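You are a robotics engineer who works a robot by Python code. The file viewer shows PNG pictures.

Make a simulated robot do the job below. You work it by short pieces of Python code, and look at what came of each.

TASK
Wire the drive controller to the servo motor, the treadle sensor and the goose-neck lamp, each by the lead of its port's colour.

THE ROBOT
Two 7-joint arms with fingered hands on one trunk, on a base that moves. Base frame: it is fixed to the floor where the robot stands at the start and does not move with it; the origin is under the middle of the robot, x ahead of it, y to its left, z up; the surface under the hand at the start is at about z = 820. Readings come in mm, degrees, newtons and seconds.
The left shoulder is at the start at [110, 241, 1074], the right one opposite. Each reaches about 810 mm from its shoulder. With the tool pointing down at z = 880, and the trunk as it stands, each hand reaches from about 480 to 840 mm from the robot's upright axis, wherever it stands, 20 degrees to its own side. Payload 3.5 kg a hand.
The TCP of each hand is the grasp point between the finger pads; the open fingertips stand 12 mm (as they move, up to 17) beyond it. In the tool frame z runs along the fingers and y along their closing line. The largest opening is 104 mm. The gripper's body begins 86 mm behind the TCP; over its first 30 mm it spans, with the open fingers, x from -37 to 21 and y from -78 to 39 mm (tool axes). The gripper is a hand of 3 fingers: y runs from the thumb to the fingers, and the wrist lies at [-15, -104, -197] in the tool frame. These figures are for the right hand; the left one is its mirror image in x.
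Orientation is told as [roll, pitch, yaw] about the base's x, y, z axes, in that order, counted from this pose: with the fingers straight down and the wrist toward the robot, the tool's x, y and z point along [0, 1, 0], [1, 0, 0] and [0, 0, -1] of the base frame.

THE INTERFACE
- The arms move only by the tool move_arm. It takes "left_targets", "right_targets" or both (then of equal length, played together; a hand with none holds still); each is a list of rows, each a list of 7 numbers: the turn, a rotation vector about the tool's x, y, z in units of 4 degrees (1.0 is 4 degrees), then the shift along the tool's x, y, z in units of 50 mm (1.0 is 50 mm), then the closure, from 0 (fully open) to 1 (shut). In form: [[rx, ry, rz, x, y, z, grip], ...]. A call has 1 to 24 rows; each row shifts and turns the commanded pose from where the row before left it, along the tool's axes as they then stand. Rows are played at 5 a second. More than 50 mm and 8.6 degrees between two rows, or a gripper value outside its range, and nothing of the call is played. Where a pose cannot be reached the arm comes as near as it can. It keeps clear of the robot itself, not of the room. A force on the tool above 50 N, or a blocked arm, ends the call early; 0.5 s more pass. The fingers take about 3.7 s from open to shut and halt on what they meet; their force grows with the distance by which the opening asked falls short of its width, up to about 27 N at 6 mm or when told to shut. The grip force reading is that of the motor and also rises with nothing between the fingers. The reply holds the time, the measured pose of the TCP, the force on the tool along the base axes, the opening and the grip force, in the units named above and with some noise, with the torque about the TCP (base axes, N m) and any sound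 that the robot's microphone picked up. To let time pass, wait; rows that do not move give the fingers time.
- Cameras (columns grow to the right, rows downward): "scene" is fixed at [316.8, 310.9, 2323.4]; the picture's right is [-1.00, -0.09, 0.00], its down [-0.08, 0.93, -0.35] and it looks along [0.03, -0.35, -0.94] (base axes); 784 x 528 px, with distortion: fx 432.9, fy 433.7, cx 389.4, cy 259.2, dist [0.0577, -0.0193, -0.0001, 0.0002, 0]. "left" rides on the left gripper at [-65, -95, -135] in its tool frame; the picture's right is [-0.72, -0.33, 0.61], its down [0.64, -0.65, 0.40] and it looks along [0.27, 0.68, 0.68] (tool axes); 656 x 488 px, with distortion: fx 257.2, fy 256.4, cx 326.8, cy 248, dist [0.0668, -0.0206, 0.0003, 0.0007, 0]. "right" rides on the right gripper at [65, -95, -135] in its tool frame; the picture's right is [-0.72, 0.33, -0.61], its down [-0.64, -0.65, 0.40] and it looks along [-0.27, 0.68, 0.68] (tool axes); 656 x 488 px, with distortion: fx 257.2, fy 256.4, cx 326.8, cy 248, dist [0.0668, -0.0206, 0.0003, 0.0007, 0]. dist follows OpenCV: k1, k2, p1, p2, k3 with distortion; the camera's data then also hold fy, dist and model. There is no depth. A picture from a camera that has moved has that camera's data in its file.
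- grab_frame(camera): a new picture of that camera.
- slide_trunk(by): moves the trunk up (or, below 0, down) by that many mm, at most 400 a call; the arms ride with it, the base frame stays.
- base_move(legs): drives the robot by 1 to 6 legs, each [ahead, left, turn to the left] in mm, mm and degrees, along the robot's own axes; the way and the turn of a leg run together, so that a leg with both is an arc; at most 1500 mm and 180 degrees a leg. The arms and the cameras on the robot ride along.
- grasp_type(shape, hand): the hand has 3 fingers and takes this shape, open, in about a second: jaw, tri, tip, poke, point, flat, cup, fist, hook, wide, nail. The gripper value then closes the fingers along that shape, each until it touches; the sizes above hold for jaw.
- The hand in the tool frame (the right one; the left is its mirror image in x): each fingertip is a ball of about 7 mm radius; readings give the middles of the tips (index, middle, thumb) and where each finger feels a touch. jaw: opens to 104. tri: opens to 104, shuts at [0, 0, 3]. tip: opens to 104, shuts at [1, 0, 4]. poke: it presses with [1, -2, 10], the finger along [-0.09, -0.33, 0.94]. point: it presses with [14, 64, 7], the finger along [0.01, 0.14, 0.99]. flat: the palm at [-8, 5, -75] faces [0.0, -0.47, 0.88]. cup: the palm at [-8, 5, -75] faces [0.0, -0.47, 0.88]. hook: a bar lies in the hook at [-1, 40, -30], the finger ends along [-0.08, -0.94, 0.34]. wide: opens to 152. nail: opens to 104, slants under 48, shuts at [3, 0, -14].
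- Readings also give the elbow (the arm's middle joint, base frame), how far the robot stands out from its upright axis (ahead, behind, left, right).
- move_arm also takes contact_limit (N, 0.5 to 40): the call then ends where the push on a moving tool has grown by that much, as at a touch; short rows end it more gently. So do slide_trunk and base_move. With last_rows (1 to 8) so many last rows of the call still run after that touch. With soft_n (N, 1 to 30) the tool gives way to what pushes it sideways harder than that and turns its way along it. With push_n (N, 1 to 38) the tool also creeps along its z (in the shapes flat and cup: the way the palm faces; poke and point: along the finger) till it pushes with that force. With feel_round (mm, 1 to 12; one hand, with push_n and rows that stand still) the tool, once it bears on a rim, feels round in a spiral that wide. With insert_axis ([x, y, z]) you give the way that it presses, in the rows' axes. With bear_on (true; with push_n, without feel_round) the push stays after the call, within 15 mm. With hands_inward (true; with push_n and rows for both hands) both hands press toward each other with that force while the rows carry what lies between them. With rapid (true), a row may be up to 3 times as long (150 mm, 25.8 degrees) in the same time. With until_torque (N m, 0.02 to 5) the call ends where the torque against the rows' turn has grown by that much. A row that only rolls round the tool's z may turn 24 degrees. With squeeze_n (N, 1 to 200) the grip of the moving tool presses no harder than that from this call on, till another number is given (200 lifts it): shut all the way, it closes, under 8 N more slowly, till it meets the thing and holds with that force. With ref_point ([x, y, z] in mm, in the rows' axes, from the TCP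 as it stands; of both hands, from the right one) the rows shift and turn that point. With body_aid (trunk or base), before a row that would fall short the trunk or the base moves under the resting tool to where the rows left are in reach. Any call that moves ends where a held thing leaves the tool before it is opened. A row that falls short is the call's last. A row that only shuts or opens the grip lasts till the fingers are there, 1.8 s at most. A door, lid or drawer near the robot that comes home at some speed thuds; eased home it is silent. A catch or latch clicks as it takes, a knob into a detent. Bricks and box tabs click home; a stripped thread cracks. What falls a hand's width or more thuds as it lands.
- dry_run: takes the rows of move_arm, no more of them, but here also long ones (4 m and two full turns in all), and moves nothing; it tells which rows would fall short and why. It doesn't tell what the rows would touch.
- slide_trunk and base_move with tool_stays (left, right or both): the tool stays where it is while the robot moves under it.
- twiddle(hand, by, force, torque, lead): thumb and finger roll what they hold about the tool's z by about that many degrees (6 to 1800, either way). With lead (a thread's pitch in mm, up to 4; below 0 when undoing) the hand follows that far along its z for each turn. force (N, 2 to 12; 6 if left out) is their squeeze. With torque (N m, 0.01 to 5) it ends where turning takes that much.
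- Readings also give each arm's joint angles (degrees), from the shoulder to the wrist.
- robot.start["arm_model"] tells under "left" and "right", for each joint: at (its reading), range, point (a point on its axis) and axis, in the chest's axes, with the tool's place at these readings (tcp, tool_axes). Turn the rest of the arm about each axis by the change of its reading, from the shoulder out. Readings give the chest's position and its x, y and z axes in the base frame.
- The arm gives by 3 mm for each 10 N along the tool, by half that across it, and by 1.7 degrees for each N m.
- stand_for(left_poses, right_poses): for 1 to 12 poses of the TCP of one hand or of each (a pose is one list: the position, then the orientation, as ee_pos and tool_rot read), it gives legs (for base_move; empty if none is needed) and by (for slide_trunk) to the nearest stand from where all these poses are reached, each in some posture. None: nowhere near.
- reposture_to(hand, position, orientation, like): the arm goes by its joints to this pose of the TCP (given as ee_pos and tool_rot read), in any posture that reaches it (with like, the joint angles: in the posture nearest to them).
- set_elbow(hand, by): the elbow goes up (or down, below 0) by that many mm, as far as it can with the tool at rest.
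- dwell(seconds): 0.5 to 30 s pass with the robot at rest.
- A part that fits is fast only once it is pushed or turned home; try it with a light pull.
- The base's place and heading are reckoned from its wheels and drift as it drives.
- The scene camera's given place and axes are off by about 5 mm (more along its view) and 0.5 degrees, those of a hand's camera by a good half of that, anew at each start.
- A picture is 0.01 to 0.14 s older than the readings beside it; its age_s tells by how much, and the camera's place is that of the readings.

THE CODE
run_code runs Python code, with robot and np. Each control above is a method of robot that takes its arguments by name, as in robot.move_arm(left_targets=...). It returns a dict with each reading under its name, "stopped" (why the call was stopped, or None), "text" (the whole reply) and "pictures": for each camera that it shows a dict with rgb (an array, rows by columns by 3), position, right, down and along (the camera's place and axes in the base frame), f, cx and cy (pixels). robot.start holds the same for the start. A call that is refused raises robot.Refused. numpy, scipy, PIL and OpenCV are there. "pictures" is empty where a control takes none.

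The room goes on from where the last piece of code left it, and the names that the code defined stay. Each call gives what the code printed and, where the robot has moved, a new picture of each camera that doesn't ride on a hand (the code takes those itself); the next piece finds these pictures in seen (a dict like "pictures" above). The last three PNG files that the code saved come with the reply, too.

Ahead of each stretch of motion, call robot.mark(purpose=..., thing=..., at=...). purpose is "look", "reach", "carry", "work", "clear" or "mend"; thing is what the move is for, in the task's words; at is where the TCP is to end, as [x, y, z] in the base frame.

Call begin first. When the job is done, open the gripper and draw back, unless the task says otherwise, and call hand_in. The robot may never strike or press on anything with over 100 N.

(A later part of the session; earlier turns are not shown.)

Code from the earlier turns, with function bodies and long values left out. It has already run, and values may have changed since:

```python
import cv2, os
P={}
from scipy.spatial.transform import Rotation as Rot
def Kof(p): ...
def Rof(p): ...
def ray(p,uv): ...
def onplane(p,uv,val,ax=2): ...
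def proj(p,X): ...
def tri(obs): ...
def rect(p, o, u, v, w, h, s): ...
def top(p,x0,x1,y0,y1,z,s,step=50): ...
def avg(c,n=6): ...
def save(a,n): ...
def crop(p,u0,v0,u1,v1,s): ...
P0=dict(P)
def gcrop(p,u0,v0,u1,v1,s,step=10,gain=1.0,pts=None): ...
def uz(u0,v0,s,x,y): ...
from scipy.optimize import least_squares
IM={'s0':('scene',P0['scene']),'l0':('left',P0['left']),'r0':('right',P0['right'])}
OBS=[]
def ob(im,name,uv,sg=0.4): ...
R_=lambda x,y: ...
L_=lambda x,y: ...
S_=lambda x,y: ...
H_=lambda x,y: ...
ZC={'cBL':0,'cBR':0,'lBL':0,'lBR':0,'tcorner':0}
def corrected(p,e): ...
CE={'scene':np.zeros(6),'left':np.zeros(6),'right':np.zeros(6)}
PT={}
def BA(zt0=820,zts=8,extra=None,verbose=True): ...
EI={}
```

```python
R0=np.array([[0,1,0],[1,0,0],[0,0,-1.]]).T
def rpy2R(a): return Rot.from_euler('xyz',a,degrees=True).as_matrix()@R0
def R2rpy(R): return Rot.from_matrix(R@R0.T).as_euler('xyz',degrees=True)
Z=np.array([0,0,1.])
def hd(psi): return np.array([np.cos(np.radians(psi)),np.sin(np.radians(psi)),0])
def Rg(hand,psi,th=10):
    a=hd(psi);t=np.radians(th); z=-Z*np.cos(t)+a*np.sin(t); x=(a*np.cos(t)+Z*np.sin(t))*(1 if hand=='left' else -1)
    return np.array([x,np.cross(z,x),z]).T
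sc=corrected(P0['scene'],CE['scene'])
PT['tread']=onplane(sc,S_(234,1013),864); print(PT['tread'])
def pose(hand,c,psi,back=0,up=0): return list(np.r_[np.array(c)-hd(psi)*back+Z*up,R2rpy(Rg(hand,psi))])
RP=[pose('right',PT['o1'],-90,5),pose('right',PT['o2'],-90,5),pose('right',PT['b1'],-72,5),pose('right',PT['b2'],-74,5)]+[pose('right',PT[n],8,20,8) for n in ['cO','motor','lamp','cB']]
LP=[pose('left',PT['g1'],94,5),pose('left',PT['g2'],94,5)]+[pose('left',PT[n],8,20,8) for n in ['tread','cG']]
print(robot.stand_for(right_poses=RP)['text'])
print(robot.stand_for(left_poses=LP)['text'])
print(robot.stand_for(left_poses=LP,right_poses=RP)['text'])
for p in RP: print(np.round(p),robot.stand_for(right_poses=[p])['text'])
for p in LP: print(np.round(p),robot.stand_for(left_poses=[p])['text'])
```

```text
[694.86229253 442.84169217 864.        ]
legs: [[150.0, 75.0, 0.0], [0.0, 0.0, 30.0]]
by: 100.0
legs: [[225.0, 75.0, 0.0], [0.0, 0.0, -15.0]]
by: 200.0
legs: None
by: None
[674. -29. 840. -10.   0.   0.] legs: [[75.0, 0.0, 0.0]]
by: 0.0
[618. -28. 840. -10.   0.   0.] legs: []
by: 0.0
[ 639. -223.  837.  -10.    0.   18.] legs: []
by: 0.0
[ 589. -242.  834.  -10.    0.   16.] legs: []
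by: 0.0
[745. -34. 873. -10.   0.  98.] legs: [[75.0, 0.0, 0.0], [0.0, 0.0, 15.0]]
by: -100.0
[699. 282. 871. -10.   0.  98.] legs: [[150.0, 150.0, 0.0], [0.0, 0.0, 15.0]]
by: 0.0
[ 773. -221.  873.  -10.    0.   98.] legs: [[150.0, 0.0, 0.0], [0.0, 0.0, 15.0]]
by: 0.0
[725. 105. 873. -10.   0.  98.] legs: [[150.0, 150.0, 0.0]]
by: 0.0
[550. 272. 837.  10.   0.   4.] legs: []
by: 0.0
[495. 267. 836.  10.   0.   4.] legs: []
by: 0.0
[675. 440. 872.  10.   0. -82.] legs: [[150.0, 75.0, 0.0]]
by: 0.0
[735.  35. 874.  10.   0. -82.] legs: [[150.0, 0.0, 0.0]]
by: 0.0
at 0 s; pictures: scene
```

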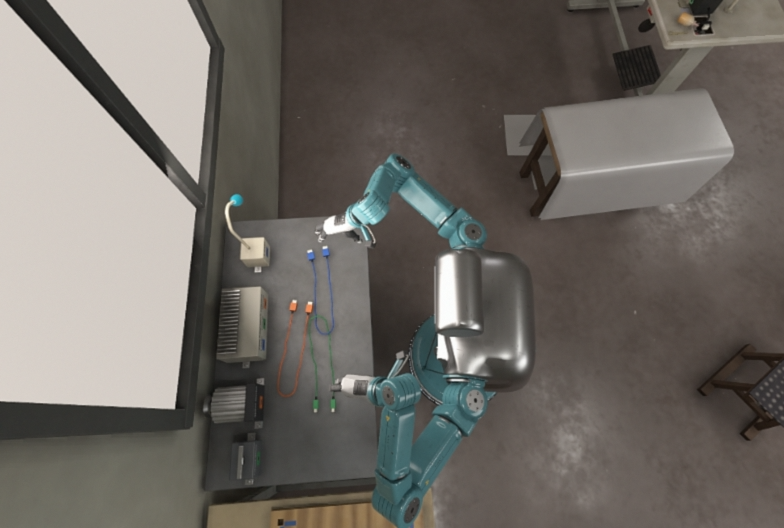

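```python
AM=robot.start['arm_model']
def rv(a,t):
    a=np.array(a,float);a/=np.linalg.norm(a);K=np.array([[0,-a[2],a[1]],[a[2],0,-a[0]],[-a[1],a[0],0]]);return np.eye(3)+np.sin(t)*K+(1-np.cos(t))*K@K
def fk(hand,q,pts=False):
    m=AM[hand];R=np.eye(3);t=np.zeros(3);L=[]
    for i in range(7):
        p=np.array(m['point'][i]);L.append(R@p+t);Ri=rv(m['axis'][i],np.radians(q[i]-m['at'][i]))
        t=t+R@(p-Ri@p);R=R@Ri
    o=(R@np.array(m['tcp'])+t,R@np.array(m['tool_axes']).T)
    return o+(L,) if pts else o
C0=np.array(robot.start['chest position']);CA0=np.array(robot.start['chest axes']).T
for h in ['left','right']:
    p,R,L=fk(h,robot.start[h+'_joint angles'],True);print(C0+CA0@p,R2rpy(CA0@R),np.round([C0+CA0@l for l in L]))
def chest(x,y,h,c=np.array([87.3,0,1078]),A=CA0):
    Rz=Rot.from_euler('z',h,degrees=True).as_matrix();return np.array([x,y,0])+Rz@c,Rz@A
def ik(hand,ps,ch,q0=None):
    m=AM[hand];lo,hi=np.array(m['range']).T;C,A=ch
    pt=A.T@(np.array(ps[:3])-C);Rt=A.T@rpy2R(ps[3:])
    q0=np.clip(m['at'] if q0 is None else q0,lo+1,hi-1)
    def f(q):
        p,R=fk(hand,q);mg=np.minimum(q-lo,hi-q)
        return np.r_[p-pt,np.degrees(Rot.from_matrix(R@Rt.T).as_rotvec())*3,0.02*np.maximum(0,30-mg)]
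    s=least_squares(f,q0,bounds=(lo,hi),max_nfev=40);q=s.x
    return q,np.linalg.norm(s.fun[:6]),np.minimum(q-lo,hi-q).min()
import time;t=time.time()
for st in [(150,75,30),(130,75,20),(140,100,8),(140,130,8),(110,60,30),(160,100,8)]:
    print(st)
    for h,PS in (('right',RP),('left',LP)):
        print('  ',[(round(e),round(m)) for q,e,m in [ik(h,p,chest(*st)) for p in PS]])
print(time.time()-t)
for p in RP: print(np.round(ik('right',p,chest(130,75,20))[0]))
```

```text
[ 394.97932334  232.74646504 1133.12174983] [ 0.07548291  0.05458239 -0.03642787] [[ 109.  173. 1073.]
 [ 109.  240. 1073.]
 [ 156.  314. 1094.]
 [ 277.  474. 1167.]
 [ 294.  409. 1232.]
 [ 291.  248. 1330.]
 [ 324.  248. 1287.]]
[ 499.48028611 -188.65031258 1109.45790445] [-0.10520151  0.02518614  0.06041676] [[ 109. -174. 1073.]
 [ 109. -241. 1073.]
 [ 178. -299. 1085.]
 [ 349. -417. 1131.]
 [ 380. -356. 1195.]
 [ 395. -204. 1307.]
 [ 428. -204. 1263.]]
(150, 75, 30)
   [(9, 0), (41, 0), (0, 0), (13, 0), (0, 35), (0, 45), (0, 29), (0, 31)]
   [(0, 24), (0, 12), (0, 36), (44, 0)]
(130, 75, 20)
   [(0, 10), (3, 0), (0, 4), (8, 0), (0, 40), (0, 42), (0, 31), (0, 46)]
   [(0, 18), (0, 7), (0, 37), (12, 0)]
(140, 100, 8)
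   [(0, 17), (0, 6), (0, 10), (0, 2), (0, 43), (0, 27), (0, 27), (0, 45)]
   [(0, 6), (12, 0), (0, 43), (0, 19)]
(140, 130, 8)
   [(0, 15), (0, 4), (0, 13), (0, 6), (0, 43), (0, 32), (0, 25), (0, 44)]
   [(0, 9), (1, 0), (0, 44), (0, 13)]
(110, 60, 30)
   [(0, 6), (14, 0), (0, 5), (4, 0), (0, 45), (0, 52), (0, 35), (0, 42)]
   [(0, 32), (0, 20), (11, 9), (60, 0)]
(160, 100, 8)
   [(0, 13), (0, 2), (0, 6), (4, 0), (0, 43), (0, 29), (0, 29), (0, 45)]
   [(0, 2), (22, 0), (0, 44), (0, 22)]
3.135507822036743
[  89.   60.  -81.  134.   44. -102.   85.]
[ 103.   59.  -98.  144.   49. -104.  100.]
[ 53. 117. -63. 140.  46. -39.  56.]
[ 77. 125. -85. 144.  52. -40.  42.]
[ 70.  64. -45.  97. 101. -75. -56.]
[ 92.  19. -72.  81.  81. -64. -24.]
[ 75.  78. -53.  72. 118. -84. -89.]
[ 82.  47. -60.  98.  90. -69. -37.]
at 0 s; pictures: none, as the robot has not moved
```

```python
res=[]
crit=[('right',RP[i]) for i in (1,3,5,6)]+[('left',LP[i]) for i in (1,3)]
for x in (95,110,125,140):
  for y in (60,90,120):
    for h in (0,4,8,12):
        o=[ik(hn,p,chest(x,y,h)) for hn,p in crit]
        sc_=[round(m-e) for q,e,m in o]
        res.append((min(sc_),x,y,h,sc_))
for r in sorted(res,reverse=True)[:14]: print(r)
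```

```text
(4, 110, 120, 8, [11, 10, 28, 23, 4, 7])
(3, 110, 90, 12, [9, 5, 30, 26, 4, 3])
(3, 95, 120, 4, [18, 15, 18, 5, 3, 14])
(3, 95, 90, 8, [16, 10, 20, 23, 3, 10])
(3, 95, 60, 12, [15, 5, 21, 27, 5, 3])
(2, 125, 90, 12, [6, 2, 31, 28, 2, 9])
(2, 110, 60, 12, [12, 2, 24, 28, 2, 11])
(1, 140, 120, 12, [1, 3, 37, 28, 2, 6])
(1, 125, 120, 12, [4, 6, 36, 25, 5, 1])
(1, 125, 120, 8, [8, 7, 30, 24, 1, 12])
(1, 110, 90, 8, [13, 7, 22, 25, 1, 15])
(1, 95, 60, 8, [13, 7, 11, 26, 1, 17])
(0, 110, 120, 4, [15, 12, 20, 21, 0, 18])
(-1, 95, 120, 8, [14, 13, 26, 20, 7, -1])
at 0 s; pictures: none, as the robot has not moved
```

```python
ST=dict(robot.start)
def upd(r):
    ST.update({k:v for k,v in r.items() if k!='pictures'}); return r
def cur(h): return np.array(ST[h+'_ee_pos'],float),rpy2R(ST[h+'_tool_rot'])
robot.mark(purpose='reach',thing='orange lead',at=[630,5,1111])
r=upd(robot.base_move(legs=[[116,115,8.2]])); print(r['text'])
P1={c:avg(c) for c in ['left','right']}
save(crop(P1['left'],0,0,656,488,2),'a.png');save(crop(P1['right'],0,0,656,488,2),'b.png')
```

```text
time_s: 1.8
left_ee_pos: [461.8, 409.9, 1133.9]
left_tool_rot: [0.0, 0.0, 8.2]
left_ft_force: [-0.3, -0.1, -0.5]
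left_ft_torque: [-0.02, -0.03, -0.02]
left_opening: 103.7
left_finger_force: 0.2
left_shape: jaw
left_fingertips: [[-5.9, 57.6, 2.6], [11.3, 59.0, 3.7], [0.2, -59.0, 1.7]]
left_joint angles: [128.6, 55.1, -53.5, 126.0, 99.6, -115.2, 70.6]
left_elbow: [309.3, 632.3, 1168.3]
right_ee_pos: [624.2, 7.3, 1110.5]
right_tool_rot: [-0.1, 0.0, 8.2]
right_ft_force: [0.0, -0.6, 0.3]
right_ft_torque: [0.01, 0.0, -0.04]
right_opening: 103.6
right_finger_force: 0.0
right_shape: jaw
right_fingertips: [[6.0, 58.2, 3.0], [-11.5, 58.7, 4.4], [0.1, -59.0, 2.1]]
right_joint angles: [114.1, 39.8, -52.0, 112.3, 76.7, -115.2, 62.4]
right_elbow: [507.6, -237.9, 1131.8]
trunk travel left (down, up): [-173.0, 581.0]
robot x, y, heading: [103.0, 121.4, 8.0]
stands out: [576.0, 240.0, 547.0, 491.0]
chest position: [192.0, 135.6, 1079.8]
chest axes: [[0.9582, 0.1377, -0.2509], [-0.1422, 0.9898, 0.0002], [0.2483, 0.0355, 0.968]]
at 2 s; pictures: scene, a.png, b.png
```

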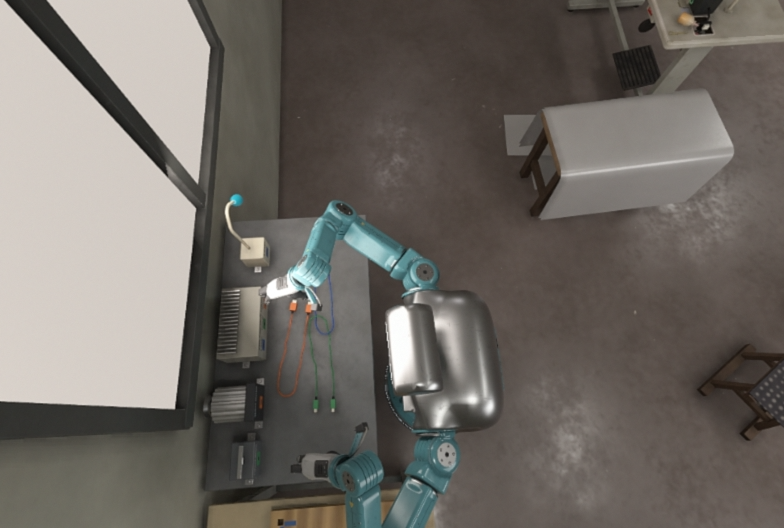

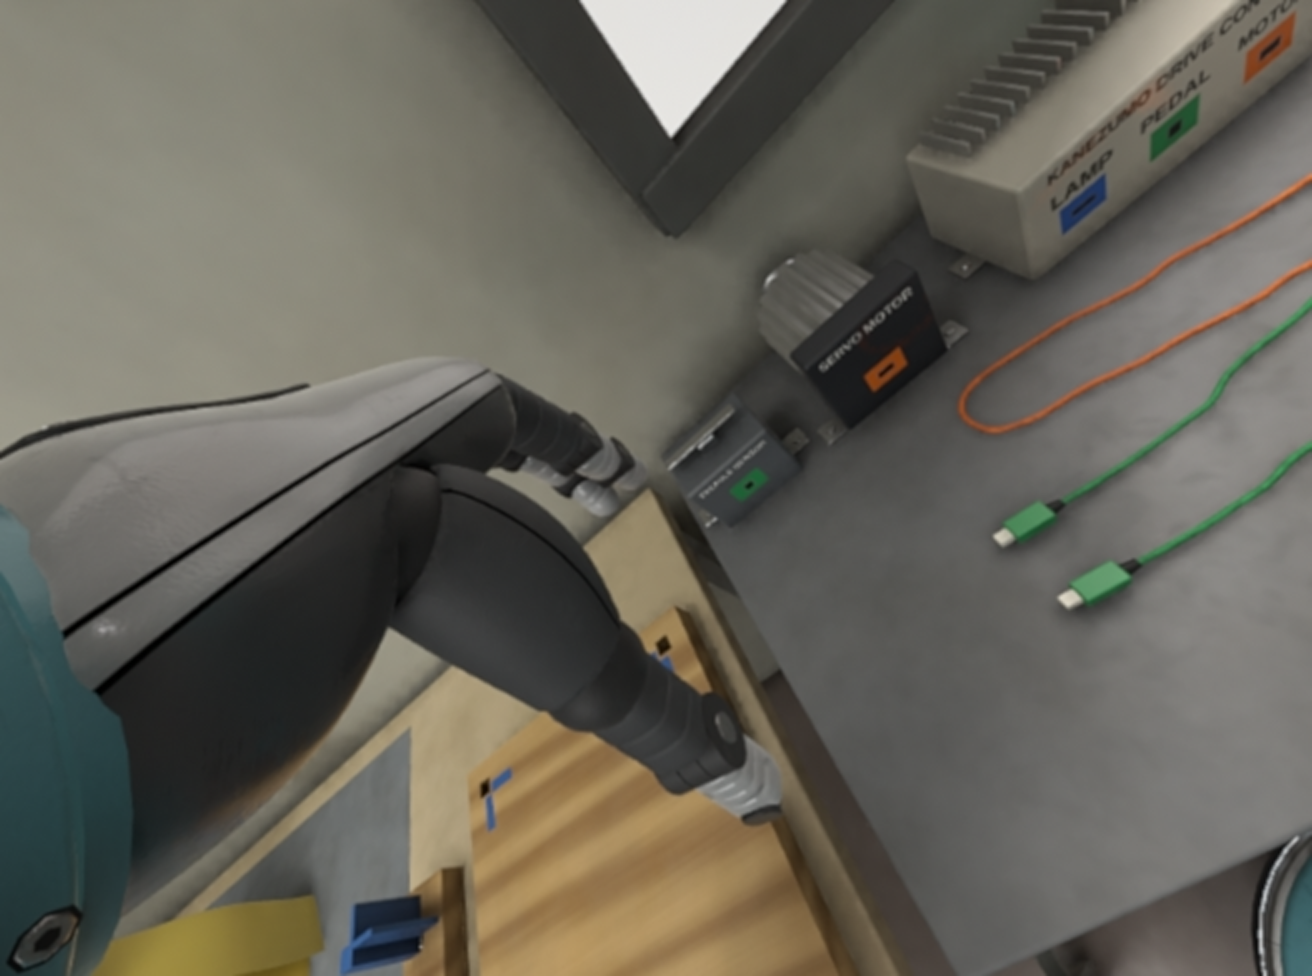

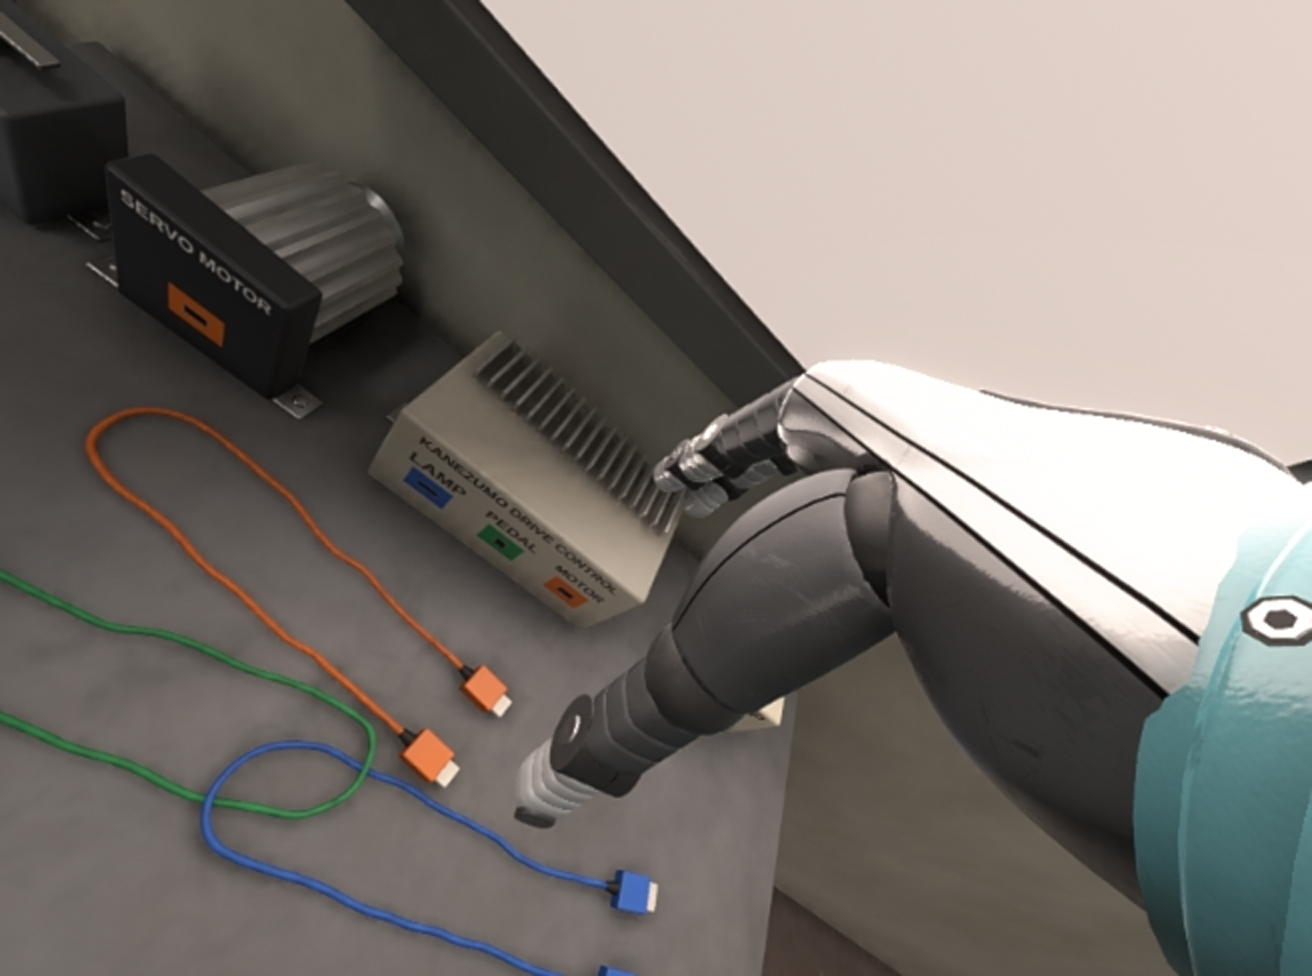

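```python
from scipy.spatial.transform import Slerp
from scipy.interpolate import PchipInterpolator
GR={'left':0.,'right':0.}
def g_of(op): return float(np.clip(1-op/104.,0,1))
def poses_to_rows(p0,R0_,poses,grips):
    rows=[];p,R=p0,R0_
    for (p1,R1),g in zip(poses,grips):
        rows.append([*(np.degrees(Rot.from_matrix(R.T@R1).as_rotvec())/4),*(R.T@(p1-p)/50),g]);p,R=p1,R1
    return [[float(v) for v in r] for r in rows]
def path(p0,R0_,wps,vmm=35,vdeg=7.5,n=None,ease=True):
    ps=[p0]+[np.array(w[0],float) for w in wps];Rs=[R0_]+[w[1] for w in wps]
    d=[max(np.linalg.norm(ps[i+1]-ps[i])/vmm,np.degrees(Rot.from_matrix(Rs[i].T@Rs[i+1]).magnitude())/vdeg,1e-3) for i in range(len(wps))]
    T=np.r_[0,np.cumsum(d)];f=PchipInterpolator(T,np.array(ps));sl=Slerp(T,Rot.from_matrix(np.array(Rs)))
    N=n or int(np.ceil(T[-1]+(1.5 if ease else 0)))
    while True:
        w=np.ones(N)
        if ease and N>=3:
            w[0]=w[-1]=.45
            if N>=6: w[1]=w[-2]=.85
        t=np.minimum(np.cumsum(w)/w.sum()*T[-1],T[-1]);out=[(f(x),sl(x).as_matrix()) for x in t]
        rows=np.array(poses_to_rows(p0,R0_,out,[0]*N))
        if np.linalg.norm(rows[:,:3],axis=1).max()*4<8.5 and np.linalg.norm(rows[:,3:6],axis=1).max()<.99: return out
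        N+=1
def mkrows(h,wps,grip=None,hold=0,**k):
    p0,R=cur(h);ps=path(p0,R,wps,**k);ps+= [ps[-1]]*hold
    g=GR[h] if grip is None else grip
    gs=[g(i/(len(ps)-1)) for i in range(len(ps))] if callable(g) else [g]*len(ps)
    return poses_to_rows(p0,R,ps,gs)
KEYS=['ee_pos','tool_rot','ft_force','ft_torque','opening','finger_force','fingertips','joint angles','elbow']
def show(r,h):
    o='left' if h=='right' else 'right'
    print(' | '.join(l for l in r['text'].split('\n') if not l.startswith((o+'_','trunk travel','stands out','chest axes','robot x',h+'_shape'))).replace(h+'_',''))
def play(h,rows,**kw):
    r=upd(robot.move_arm(**{h+'_targets':rows},**kw));GR[h]=rows[-1][6];show(r,h);return r
def dry(h,rows): print(len(rows),'rows:',robot.dry_run(**{h+'_targets':rows})['text'])
rows=mkrows('right',[([674,-27,900],Rg('right',-90,10))],grip=g_of(44),vmm=28)
dry('right',rows)
robot.mark(purpose='reach',thing='orange lead, first plug',at=[674,-27,845])
r=play('right',rows)
p=avg('right');IM['r2']=('right',p);IM['r1']=('right',P1['right']);IM['l1']=('left',P1['left'])
save(crop(p,0,0,656,488,2),'a.png')
```

```text
10 rows: every row is in reach
right fingertips at the last pose, as now bent (base frame): [[733.0, -22.0, 896.0], [734.0, -38.0, 898.0], [616.0, -27.0, 898.0]]
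time_s: 4.3 | ee_pos: [675.6, -26.2, 899.1] | tool_rot: [-9.8, -0.1, 0.0] | ft_force: [0.3, -0.3, 0.5] | ft_torque: [-0.01, 0.05, -0.02] | opening: 42.2 | finger_force: 0.1 | fingertips: [[6.0, 29.7, 4.5], [-11.1, 30.1, 3.7], [0.5, -29.1, 3.4]] | joint angles: [104.3, 49.1, -85.3, 120.6, 54.0, -94.7, 73.3] | elbow: [492.5, -278.8, 1076.9] | right joints allow a turn about the tool's z of: [120.0, -220.0] | chest position: [194.4, 135.0, 1080.6]
at 4 s; pictures: scene, a.png
```

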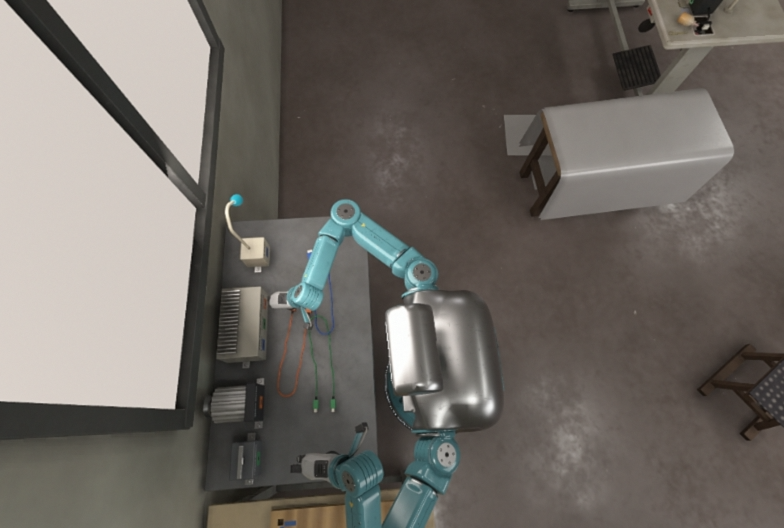

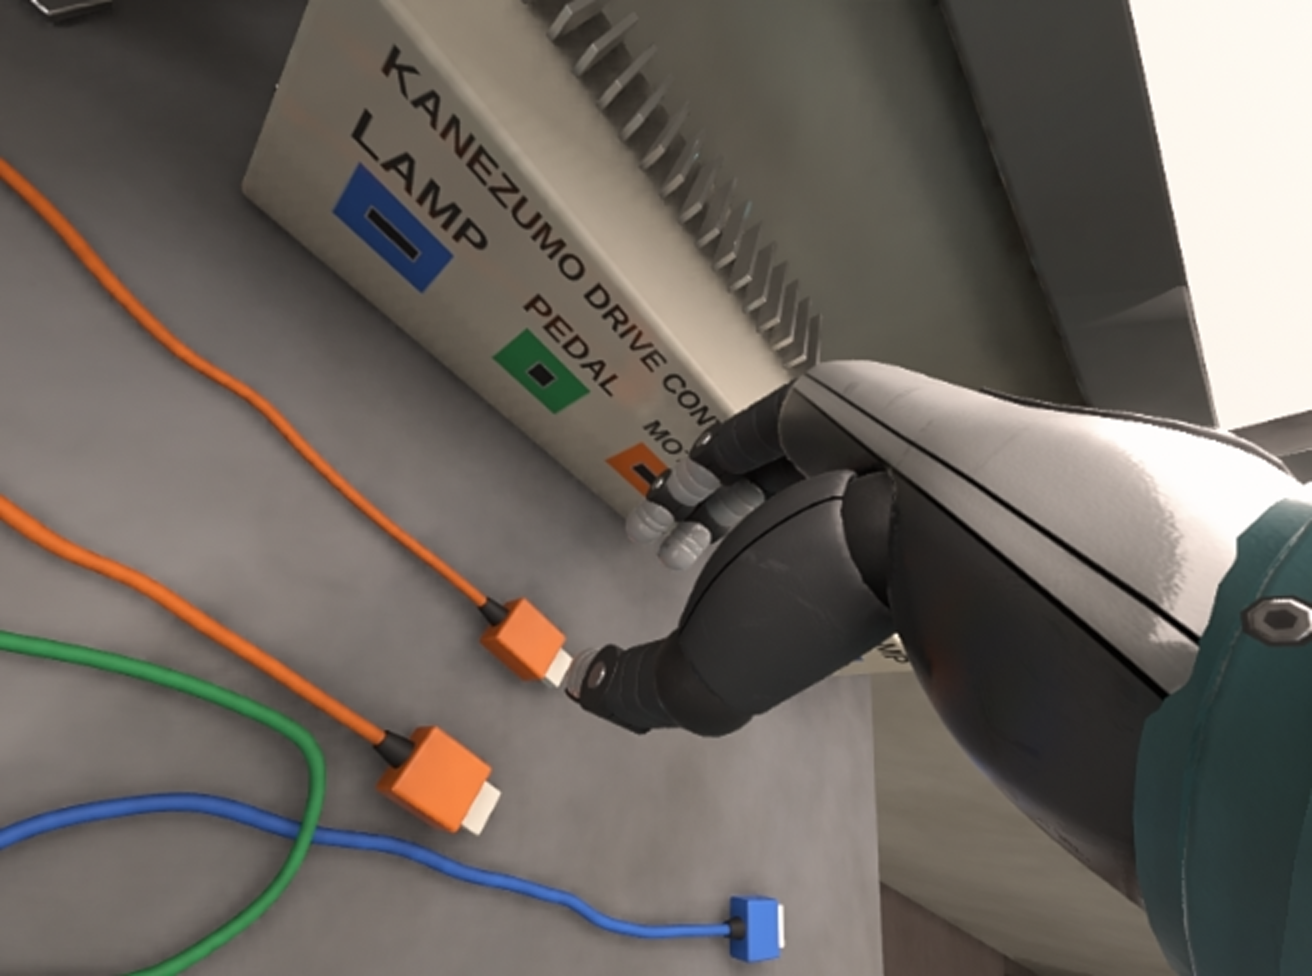

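```python
from scipy.ndimage import map_coordinates, gaussian_filter1d
def samp(im,pts): return np.stack([map_coordinates(im[...,c],[pts[...,1],pts[...,0]],order=3,mode='nearest') for c in range(3)],-1)
def edge_off(im,a,b,rng,t0=.15,t1=.85):
    d=(b-a)/np.linalg.norm(b-a);n=np.array([-d[1],d[0]]);s=np.arange(-rng-1.5,rng+1.51,.1);t=np.linspace(t0,t1,12)
    pr=samp(im,a+t[:,None,None]*(b-a)+s[None,:,None]*n).mean(0)
    g=np.linalg.norm(gaussian_filter1d(pr,4,axis=0,order=1),axis=1);g2=np.where(np.abs(s)<=rng,g,0);i=np.argmax(g2)
    den=g[i-1]-2*g[i]+g[i+1];o=s[i]+(.1*.5*(g[i-1]-g[i+1])/den if den<0 and g[i]>=max(g[i-1],g[i+1]) else 0)
    return o,n,g[i]*10
def isect(a,b,c,d):
    t=np.linalg.solve(np.array([b-a,c-d]).T,c-a);return a+t[0]*(b-a)
def subim(p,C,m=14):
    lo=np.maximum(np.floor(C.min(0)-m),0).astype(int);hi=np.ceil(C.max(0)+m).astype(int)
    return p['rgb'][lo[1]:hi[1],lo[0]:hi[0]].astype(float),lo
def fitquad(p,C,rng=2.0,rot=True):
    C=np.array(C,float);im,lo=subim(p,C);C=C-lo
    for it in range(3):
        L=[]
        for i in range(4):
            a,b=C[i],C[(i+1)%4];rg=rng if it==0 else 1.0
            if rot and it>0 and np.linalg.norm(b-a)>12:
                o1,n,_=edge_off(im,a,b,rg,.15,.5);o2,n,_=edge_off(im,a,b,rg,.5,.85);L.append((a+.325*(b-a)+o1*n,a+.675*(b-a)+o2*n))
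            else:
                o,n,_=edge_off(im,a,b,rg,.2,.8);L.append((a+o*n,b+o*n))
        C=np.array([isect(*L[i-1],*L[i]) for i in range(4)])
    return C+lo
def qc(C): return isect(C[0],C[2],C[1],C[3])
YAW=8.1
def portC(X,w=38,h=26): 
    u=hd(YAW+90);return np.array([X+u*w/2+Z*h/2,X-u*w/2+Z*h/2,X-u*w/2-Z*h/2,X+u*w/2-Z*h/2])
def topC(X,psi,l,w):
    a=hd(psi);b=hd(psi+90);return np.array([X+a*l/2+b*w/2,X+a*l/2-b*w/2,X-a*l/2-b*w/2,X-a*l/2+b*w/2])
def cam(k): return corrected(IM[k][1],CE[IM[k][0]]+EI.get(k,np.zeros(6)))
Q={};tiles=[]
def tile(p,C,label,sz=240):
    c=C.mean(0);r=int(np.abs(C-c).max()*1.3+3);u0,v0=int(c[0])-r,int(c[1])-r;s=sz/(2*r)
    M=np.array([[s,0,(-u0+.5)*s-.5],[0,s,(-v0+.5)*s-.5]]);im=cv2.warpAffine(p['rgb'],M,(sz,sz),flags=cv2.INTER_CUBIC)
    for q in C: cv2.drawMarker(im,tuple(int(round(v)) for v in M@np.r_[q,1]),(255,255,0),cv2.MARKER_CROSS,6,1)
    cv2.putText(im,label,(3,14),0,.5,(255,255,255),1);return im
def sheet(name,nc=5):
    global tiles
    t=tiles+[np.zeros_like(tiles[0])]*(-len(tiles)%nc);save(np.vstack([np.hstack(t[i:i+nc]) for i in range(0,len(t),nc)]),name);tiles=[]
def meas(k,n,C3,uv=None,rng=2.0):
    p=cam(k);C=proj(p,C3)
    if uv is not None: C=C+np.array(uv)-qc(C)
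    C=fitquad(p,C,rng);Q[k,n]=C;tiles.append(tile(p,C,k+' '+n));return C
old=lambda k,n:[o[2] for o in OBS if o[0]==k and o[1]==n][0]
for k,ns in [('r0',['cB','cG','cO','lamp']),('l0',['cB','cG','cO','lamp','motor'])]:
    for n in ns: meas(k,n,portC(PT[n]),old(k,n),1.5)
for k,n,uv in [('r1','cB',(428,488)),('r1','cG',(500,543)),('r1','cO',(566,592)),('r1','motor',(196,315)),('l1','cB',(1083,205)),('l1','cG',(1175,128)),('l1','cO',(1270,49)),('l1','motor',(885,370)),('l1','tread',(748,485)),('r2','cB',(393,232)),('r2','cG',(541,374))]:
    meas(k,n,portC(PT[n]),H_(*uv),1.5 if k!='r2' else 3)
for k,n,uv in [('r0','o1',None),('r0','o2',None),('l0','o1',None),('l0','o2',None),('r1','o1',(487,686)),('r1','o2',(430,754)),('r2','o1',(531,637)),('r2','o2',(442,777))]:
    meas(k,n,topC(PT[n],-90,28,22),H_(*uv) if uv else old(k,n),1.5)
sheet('a.png',6)
```

```text
at 4 s; pictures: a.png
```

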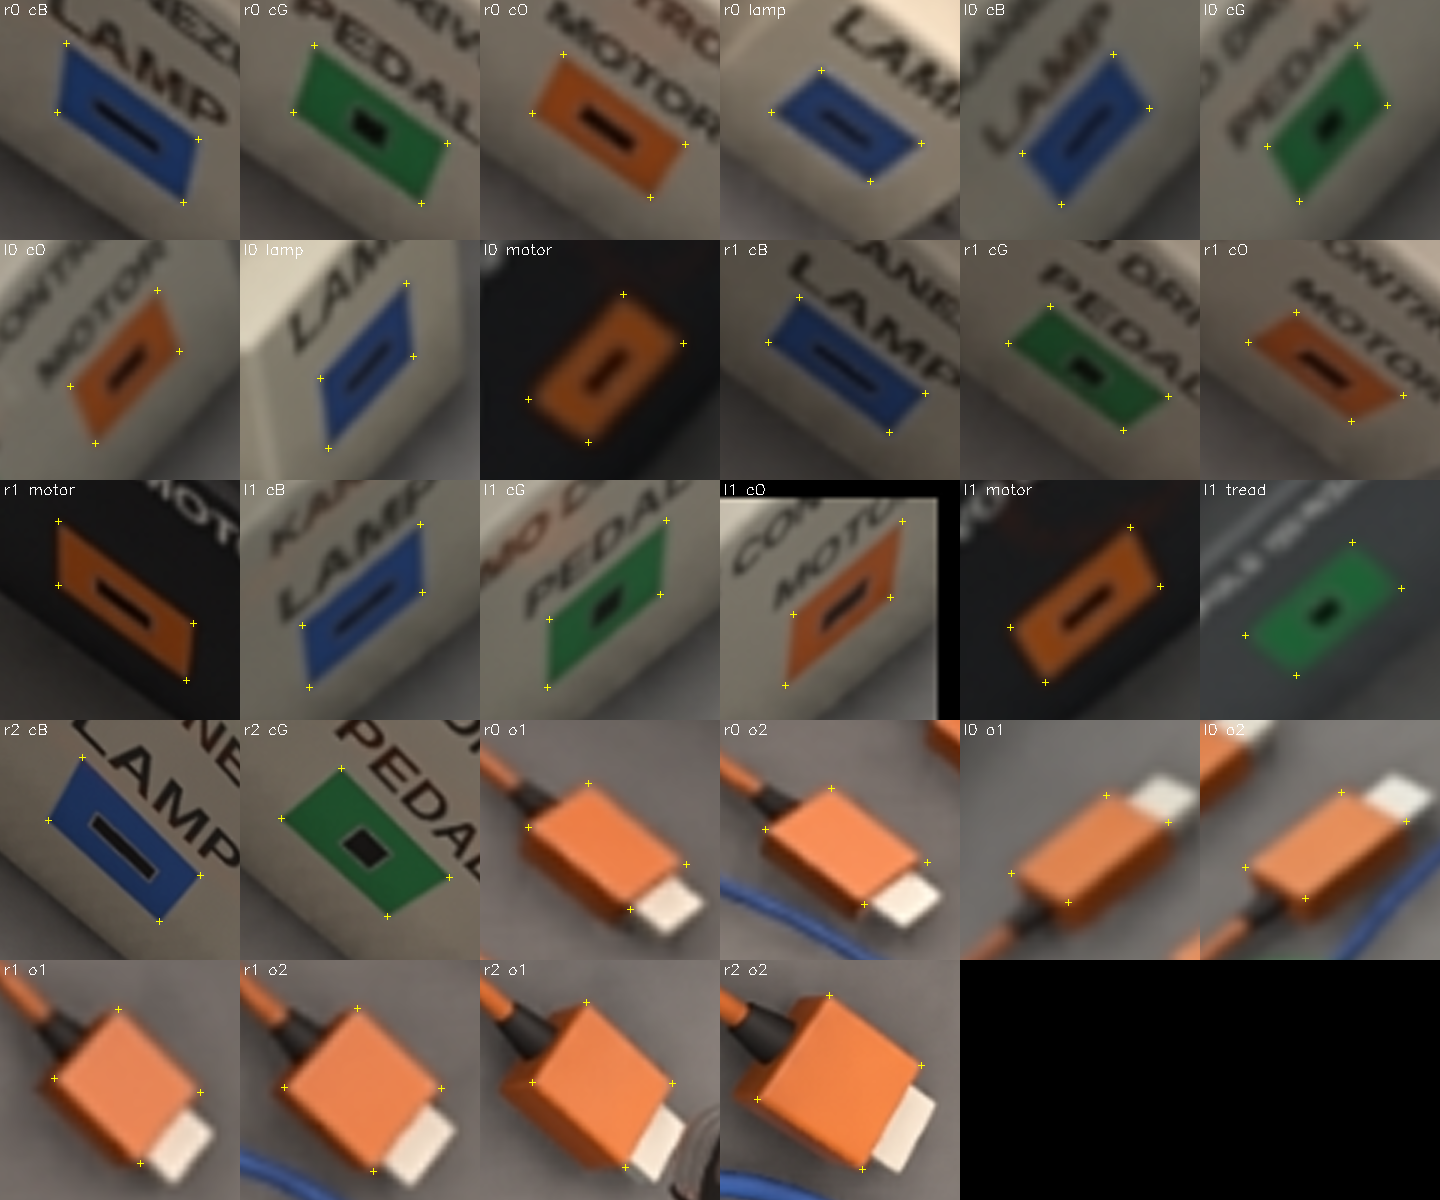

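```python
STAND={'s0':0,'l0':0,'r0':0};CURST=1
for k in ['r1','l1','r2']: STAND[k]=1
TOBS=[]  # (image, point in base frame as read (fingertips), uv, sigma)
def setob(k,n,uv,sg):
    global OBS
    OBS=[o for o in OBS if not(o[0]==k and o[1]==n)];ob(k,n,uv,sg)
for (k,n),C in Q.items(): setob(k,n,qc(C),0.15 if n[0]!='o' else 0.25)
setob('s0','tread',S_(234,1013),.4);setob('r1','mtab',H_(298,402),.6);setob('l1','mtab',H_(952,331),.6)
setob('l1','cBL',H_(1032,281),.7);setob('r1','cBL',H_(368,473),.7);setob('r1','cBR',H_(581,629),.7);setob('r2','cBL',H_(241,190),.9)
setob('l1','g1',H_(1030,520),.6);setob('l1','g2',H_(1102,581),.6);setob('r1','b1',H_(636,891),.6);setob('r2','b1',H_(763,929),.6)
SO={}
def shifted(p,s):
    q=dict(p);Rz=rv(Z,np.radians(s[2]));c=np.array([103,121,0.])
    q['position']=c+Rz@(p['position']-c)+[s[0],s[1],0]
    for k in ['right','down','along']: q[k]=Rz@p[k]
    return q
def cam(k): return corrected(shifted(IM[k][1],SO.get(STAND.get(k,CURST),np.zeros(3))),CE[IM[k][0]]+EI.get(k,np.zeros(6)))
def BA(zt0=820,zts=8,extra=None,verbose=True):
    names=sorted({o[1] for o in OBS}); idx={n:i for i,n in enumerate(names)}
    X0=[]
    for n in names:
        o=[(cam(a),uv) for a,b,uv,_ in OBS if b==n]
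        X0.append(PT[n] if n in PT else (tri(o)[0] if len(o)>1 else onplane(o[0][0],o[0][1],825)))
    cams=['scene','left','right']; ims=[k for k in IM if any(o[0]==k for o in OBS)]
    sts=sorted({STAND[k] for k in ims}-{CURST})
    x0=np.r_[np.concatenate([CE[c] for c in cams]),zt0,np.zeros(6*len(ims)),np.zeros(3*len(sts)),np.ravel(X0)]
    G={k:([idx[o[1]] for o in OBS if o[0]==k],np.array([o[2] for o in OBS if o[0]==k]),np.array([o[3] for o in OBS if o[0]==k])) for k in ims}
    n1=19+6*len(ims);n0=n1+3*len(sts)
    def f(x,det=False):
        E={c:x[6*i:6*i+6] for i,c in enumerate(cams)}; zt=x[18]; X=x[n0:].reshape(-1,3); r=[];D={}
        S={s:x[n1+3*i:n1+3*i+3] for i,s in enumerate(sts)}
        for j,k in enumerate(ims):
            c,p=IM[k]; ii,uv,sg=G[k]; ei=x[19+6*j:25+6*j]
            if STAND[k] in S: p=shifted(p,S[STAND[k]])
            d=proj(corrected(p,E[c]+ei),X[ii])-uv; D[k]=(d,ei); r.append((d/sg[:,None]).ravel())
            r.append(ei/(np.array([.04,.04,.04,.2,.2,.2]) if c!='scene' else 0.001))
        for k,Xt,uv,sg in TOBS: r.append((proj(corrected(IM[k][1],E[IM[k][0]]),Xt)[0]-uv)/sg)
        for s in S.values(): r.append(s/np.array([4,4,.5]))
        r.append(E['scene']/np.array([.35,.35,.35,4,4,8]))
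        for c in cams[1:]: r.append(E[c]/np.array([.22,.22,.22,2.2,2.2,3.5]))
        r.append([(zt-zt0)/zts])
        r.append([(X[idx[n]][2]-zt-h)/1.0 for n,h in ZC.items() if n in idx])
        r.append((X-np.array(X0)).ravel()/300)
        if extra: r.append(extra({n:X[i] for n,i in idx.items()},zt))
        if det: return D,S
        return np.concatenate(r)
    s=least_squares(f,x0,loss='soft_l1',f_scale=2,x_scale='jac',max_nfev=25,ftol=1e-5); x=s.x
    sd=np.sqrt(np.diag(np.linalg.pinv(s.jac.T@s.jac)))
    for i,c in enumerate(cams): CE[c]=x[6*i:6*i+6]; print(c,np.round(CE[c],2),np.round(sd[6*i:6*i+6],2))
    D,S=f(x,True);SO.clear();SO.update(S)
    print('zt',round(x[18],1),round(sd[18],1),'cost',round(s.cost,1),{k:np.round(v,2) for k,v in S.items()})
    for n,i in idx.items():
        PT[n]=x[n0+3*i:n0+3+3*i]
        if verbose is True or (verbose and n in verbose): print(n,np.round(PT[n],1),np.round(sd[n0+3*i:n0+3+3*i],1))
    for k in ims:
        EI[k]=D[k][1]
        print(k,'rms',np.round(np.sqrt((D[k][0]**2).mean()),2),[(names[i],np.round(d,1).tolist()) for i,d,sg in zip(G[k][0],D[k][0],G[k][2]) if np.abs(d).max()>2.5*sg], np.round(D[k][1][3:],2))
    return x[18]
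MAIN=['cB','cG','cO','lamp','motor','tread','o1','o2','b1','b2','g1','g2']
zt=BA(verbose=MAIN)
for k in ['r0','r1','r2']:
  for n in ['o1','o2']:
    X=np.array([onplane(cam(k),c,PT[n][2]) for c in Q[k,n]]);a=(X[0]+X[1]-X[2]-X[3])/2;b=(X[0]+X[3]-X[1]-X[2])/2
    print(k,n,'len',np.linalg.norm(a).round(1),'w',np.linalg.norm(b).round(1),'psi',np.degrees(np.arctan2(a[1],a[0])).round(1),(np.degrees(np.arctan2(b[1],b[0]))-90).round(1))
def tips(h):
    p,R=cur(h);return p+np.array(ST[h+'_fingertips'])@R.T
def ballpts(p,X,r=7,n=24):
    d=X-p['position'];d/=np.linalg.norm(d);u=np.cross(d,Z);u/=np.linalg.norm(u);v=np.cross(d,u);t=np.linspace(0,2*np.pi,n,endpoint=False)
    return proj(p,X+r*(np.cos(t)[:,None]*u+np.sin(t)[:,None]*v))
pc=cam('r2');p_,R_t=cur('right');TIP={'r2':tips('right')}
pts=np.vstack([ballpts(pc,t) for t in tips('right')]+[proj(pc,p_+R_t@np.array([x,0,6])) for x in (10,0,-10,-20,-30,-40,-50)])
save(gcrop(pc,230,220,400,380,7,gain=1.4,pts=pts),'a.png')
```

```text
scene [-0.33  0.4   0.12  1.56 -0.7   2.  ] [0.14 0.15 0.18 3.75 3.66 3.82]
left [-0.29 -0.08  0.05 -0.51  1.58  2.86] [0.17 0.13 0.12 1.75 1.88 2.09]
right [-0.17  0.09 -0.13  1.46 -0.01  2.99] [0.11 0.11 0.13 1.73 1.68 1.86]
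zt 823.2 2.2 cost 43.9 {0: array([-1.78, -1.93,  0.19])}
b1 [ 641.4 -228.8  834.1] [2.1 1.6 2. ]
b2 [ 590.6 -248.2  831. ] [3.4 2.4 6.8]
cB [744.  107.8 862.2] [2.1 1.6 2. ]
cG [754.3  38.5 862.4] [2.1 1.6 2. ]
cO [764.5 -30.6 862.6] [2.1 1.5 2. ]
g1 [547.4 277.3 834.6] [2.4 1.8 3.7]
g2 [491.6 270.9 835.8] [2.3 1.8 3.6]
lamp [ 792.4 -218.3  863.2] [2.3 1.5 2.2]
motor [717.6 285.9 861.6] [2.2 1.8 2.2]
o1 [674.9 -35.1 835.2] [2.  1.5 1.9]
o2 [618.8 -33.6 835.3] [2.  1.5 1.9]
tread [691.2 443.9 864.7] [3.  2.1 3.5]
s0 rms 0.28 [('lTL', [0.1, -1.0])] [ 0. -0.  0.]
l0 rms 0.36 [('cBR', [-0.1, -1.8])] [-0.01  0.07  0.04]
r0 rms 0.3 [] [0.05 0.03 0.02]
r2 rms 0.15 [] [ 0.05 -0.    0.02]
r1 rms 0.37 [] [-0.09 -0.03 -0.03]
l1 rms 0.2 [] [ 0.   -0.05 -0.03]
r0 o1 len 28.9 w 20.6 psi -91.5 -89.9
r0 o2 len 28.8 w 20.4 psi -91.6 -93.5
r1 o1 len 27.9 w 20.2 psi -91.8 -92.9
r1 o2 len 27.8 w 20.3 psi -91.9 -92.2
r2 o1 len 27.4 w 20.4 psi -91.9 -91.7
r2 o2 len 27.4 w 20.5 psi -91.5 -91.6
at 4 s; pictures: a.png
```

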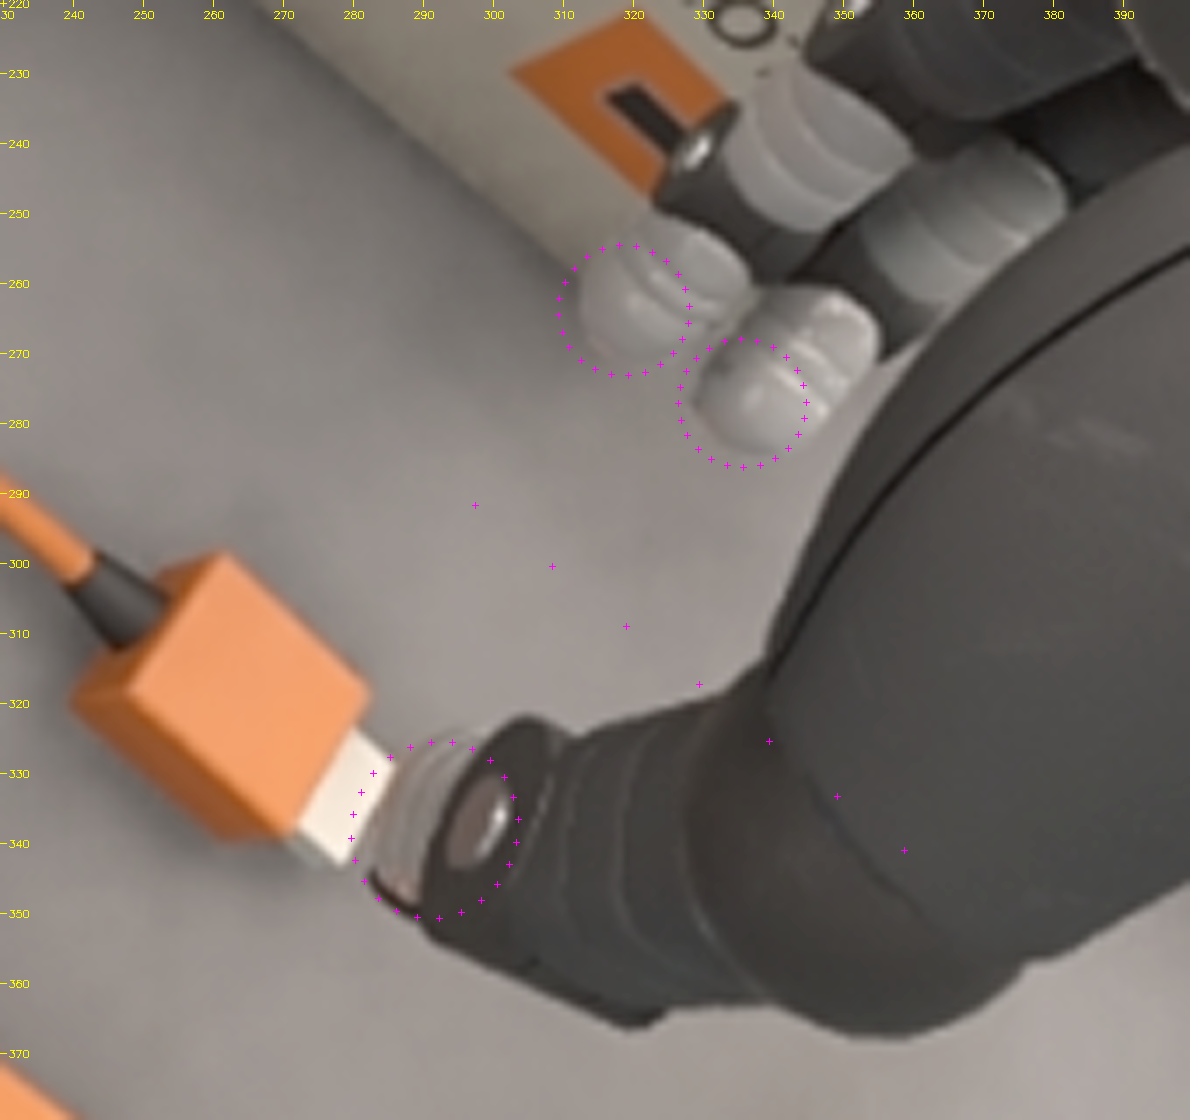

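```python
TOBS=[('r2',TIP['r2'][0],np.array([321.,261.8]),1.5),('r2',TIP['r2'][1],np.array([337.8,275.3]),1.5),('r2',TIP['r2'][2],np.array([293.2,337.3]),1.8)]
zt=BA(verbose=['o1','o2','cO'])
TH=5;psi=-91.7
gp=PT['o1']-hd(psi)*5.2;gp[2]=zt+12
print(gp)
R=Rg('right',psi,TH)
robot.mark(purpose='reach',thing='orange lead, first plug',at=list(map(float,gp)))
r=play('right',mkrows('right',[(gp+Z*9,R)],grip=g_of(33),vmm=16))
p=avg('right');IM['r3']=('right',p);STAND['r3']=1;TIP['r3']=tips('right');pc=cam('r3')
pts=np.vstack([ballpts(pc,t) for t in tips('right')]+[proj(pc,topC(PT['o1'],psi,28,20.4))]+[proj(pc,topC(PT['o2'],psi,28,20.4))])
save(gcrop(pc,200,220,400,480,5,gain=1.4,pts=pts),'a.png');save(crop(p,0,0,656,488,2),'b.png')
```

```text
scene [-0.35  0.43  0.12  1.6  -0.64  2.82] [0.14 0.14 0.18 3.76 3.66 3.75]
left [-0.32 -0.05  0.08  0.11  2.29  3.29] [0.17 0.12 0.12 1.54 1.55 1.8 ]
right [-0.19  0.1  -0.12  0.24  0.9   3.36] [0.11 0.11 0.12 0.72 0.69 1.67]
zt 821.7 1.7 cost 44.9 {0: array([-1.81, -2.04,  0.19])}
cO [763.8 -30.7 861.2] [1.3 1.  1.4]
o1 [674.1 -35.2 833.8] [1.2 1.  1.4]
o2 [617.9 -33.7 833.9] [1.1 0.9 1.4]
s0 rms 0.28 [('lTL', [0.1, -1.0])] [ 0. -0.  0.]
l0 rms 0.36 [('cBR', [-0.1, -1.9])] [-0.    0.07  0.04]
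r0 rms 0.3 [] [0.05 0.03 0.02]
r2 rms 0.15 [] [ 0.03 -0.01  0.01]
r1 rms 0.37 [] [-0.07 -0.03 -0.03]
l1 rms 0.2 [] [ 0.01 -0.05 -0.03]
[674.29231635 -30.00769171 833.70604365]
time_s: 6.0 | ee_pos: [673.4, -28.3, 843.1] | tool_rot: [-5.4, 0.2, -1.7] | ft_force: [0.7, 0.2, 0.0] | ft_torque: [0.0, 0.02, -0.04] | opening: 32.4 | finger_force: 0.1 | fingertips: [[5.9, 23.0, 4.5], [-11.3, 23.8, 4.0], [-0.4, -24.8, 3.2]] | joint angles: [96.2, 52.0, -86.9, 121.5, 46.7, -87.6, 78.3] | elbow: [482.8, -286.3, 1045.4] | right joints allow a turn about the tool's z of: [110.0, -220.0] | chest position: [194.3, 135.0, 1080.6]
at 6 s; pictures: scene, a.png, b.png
```

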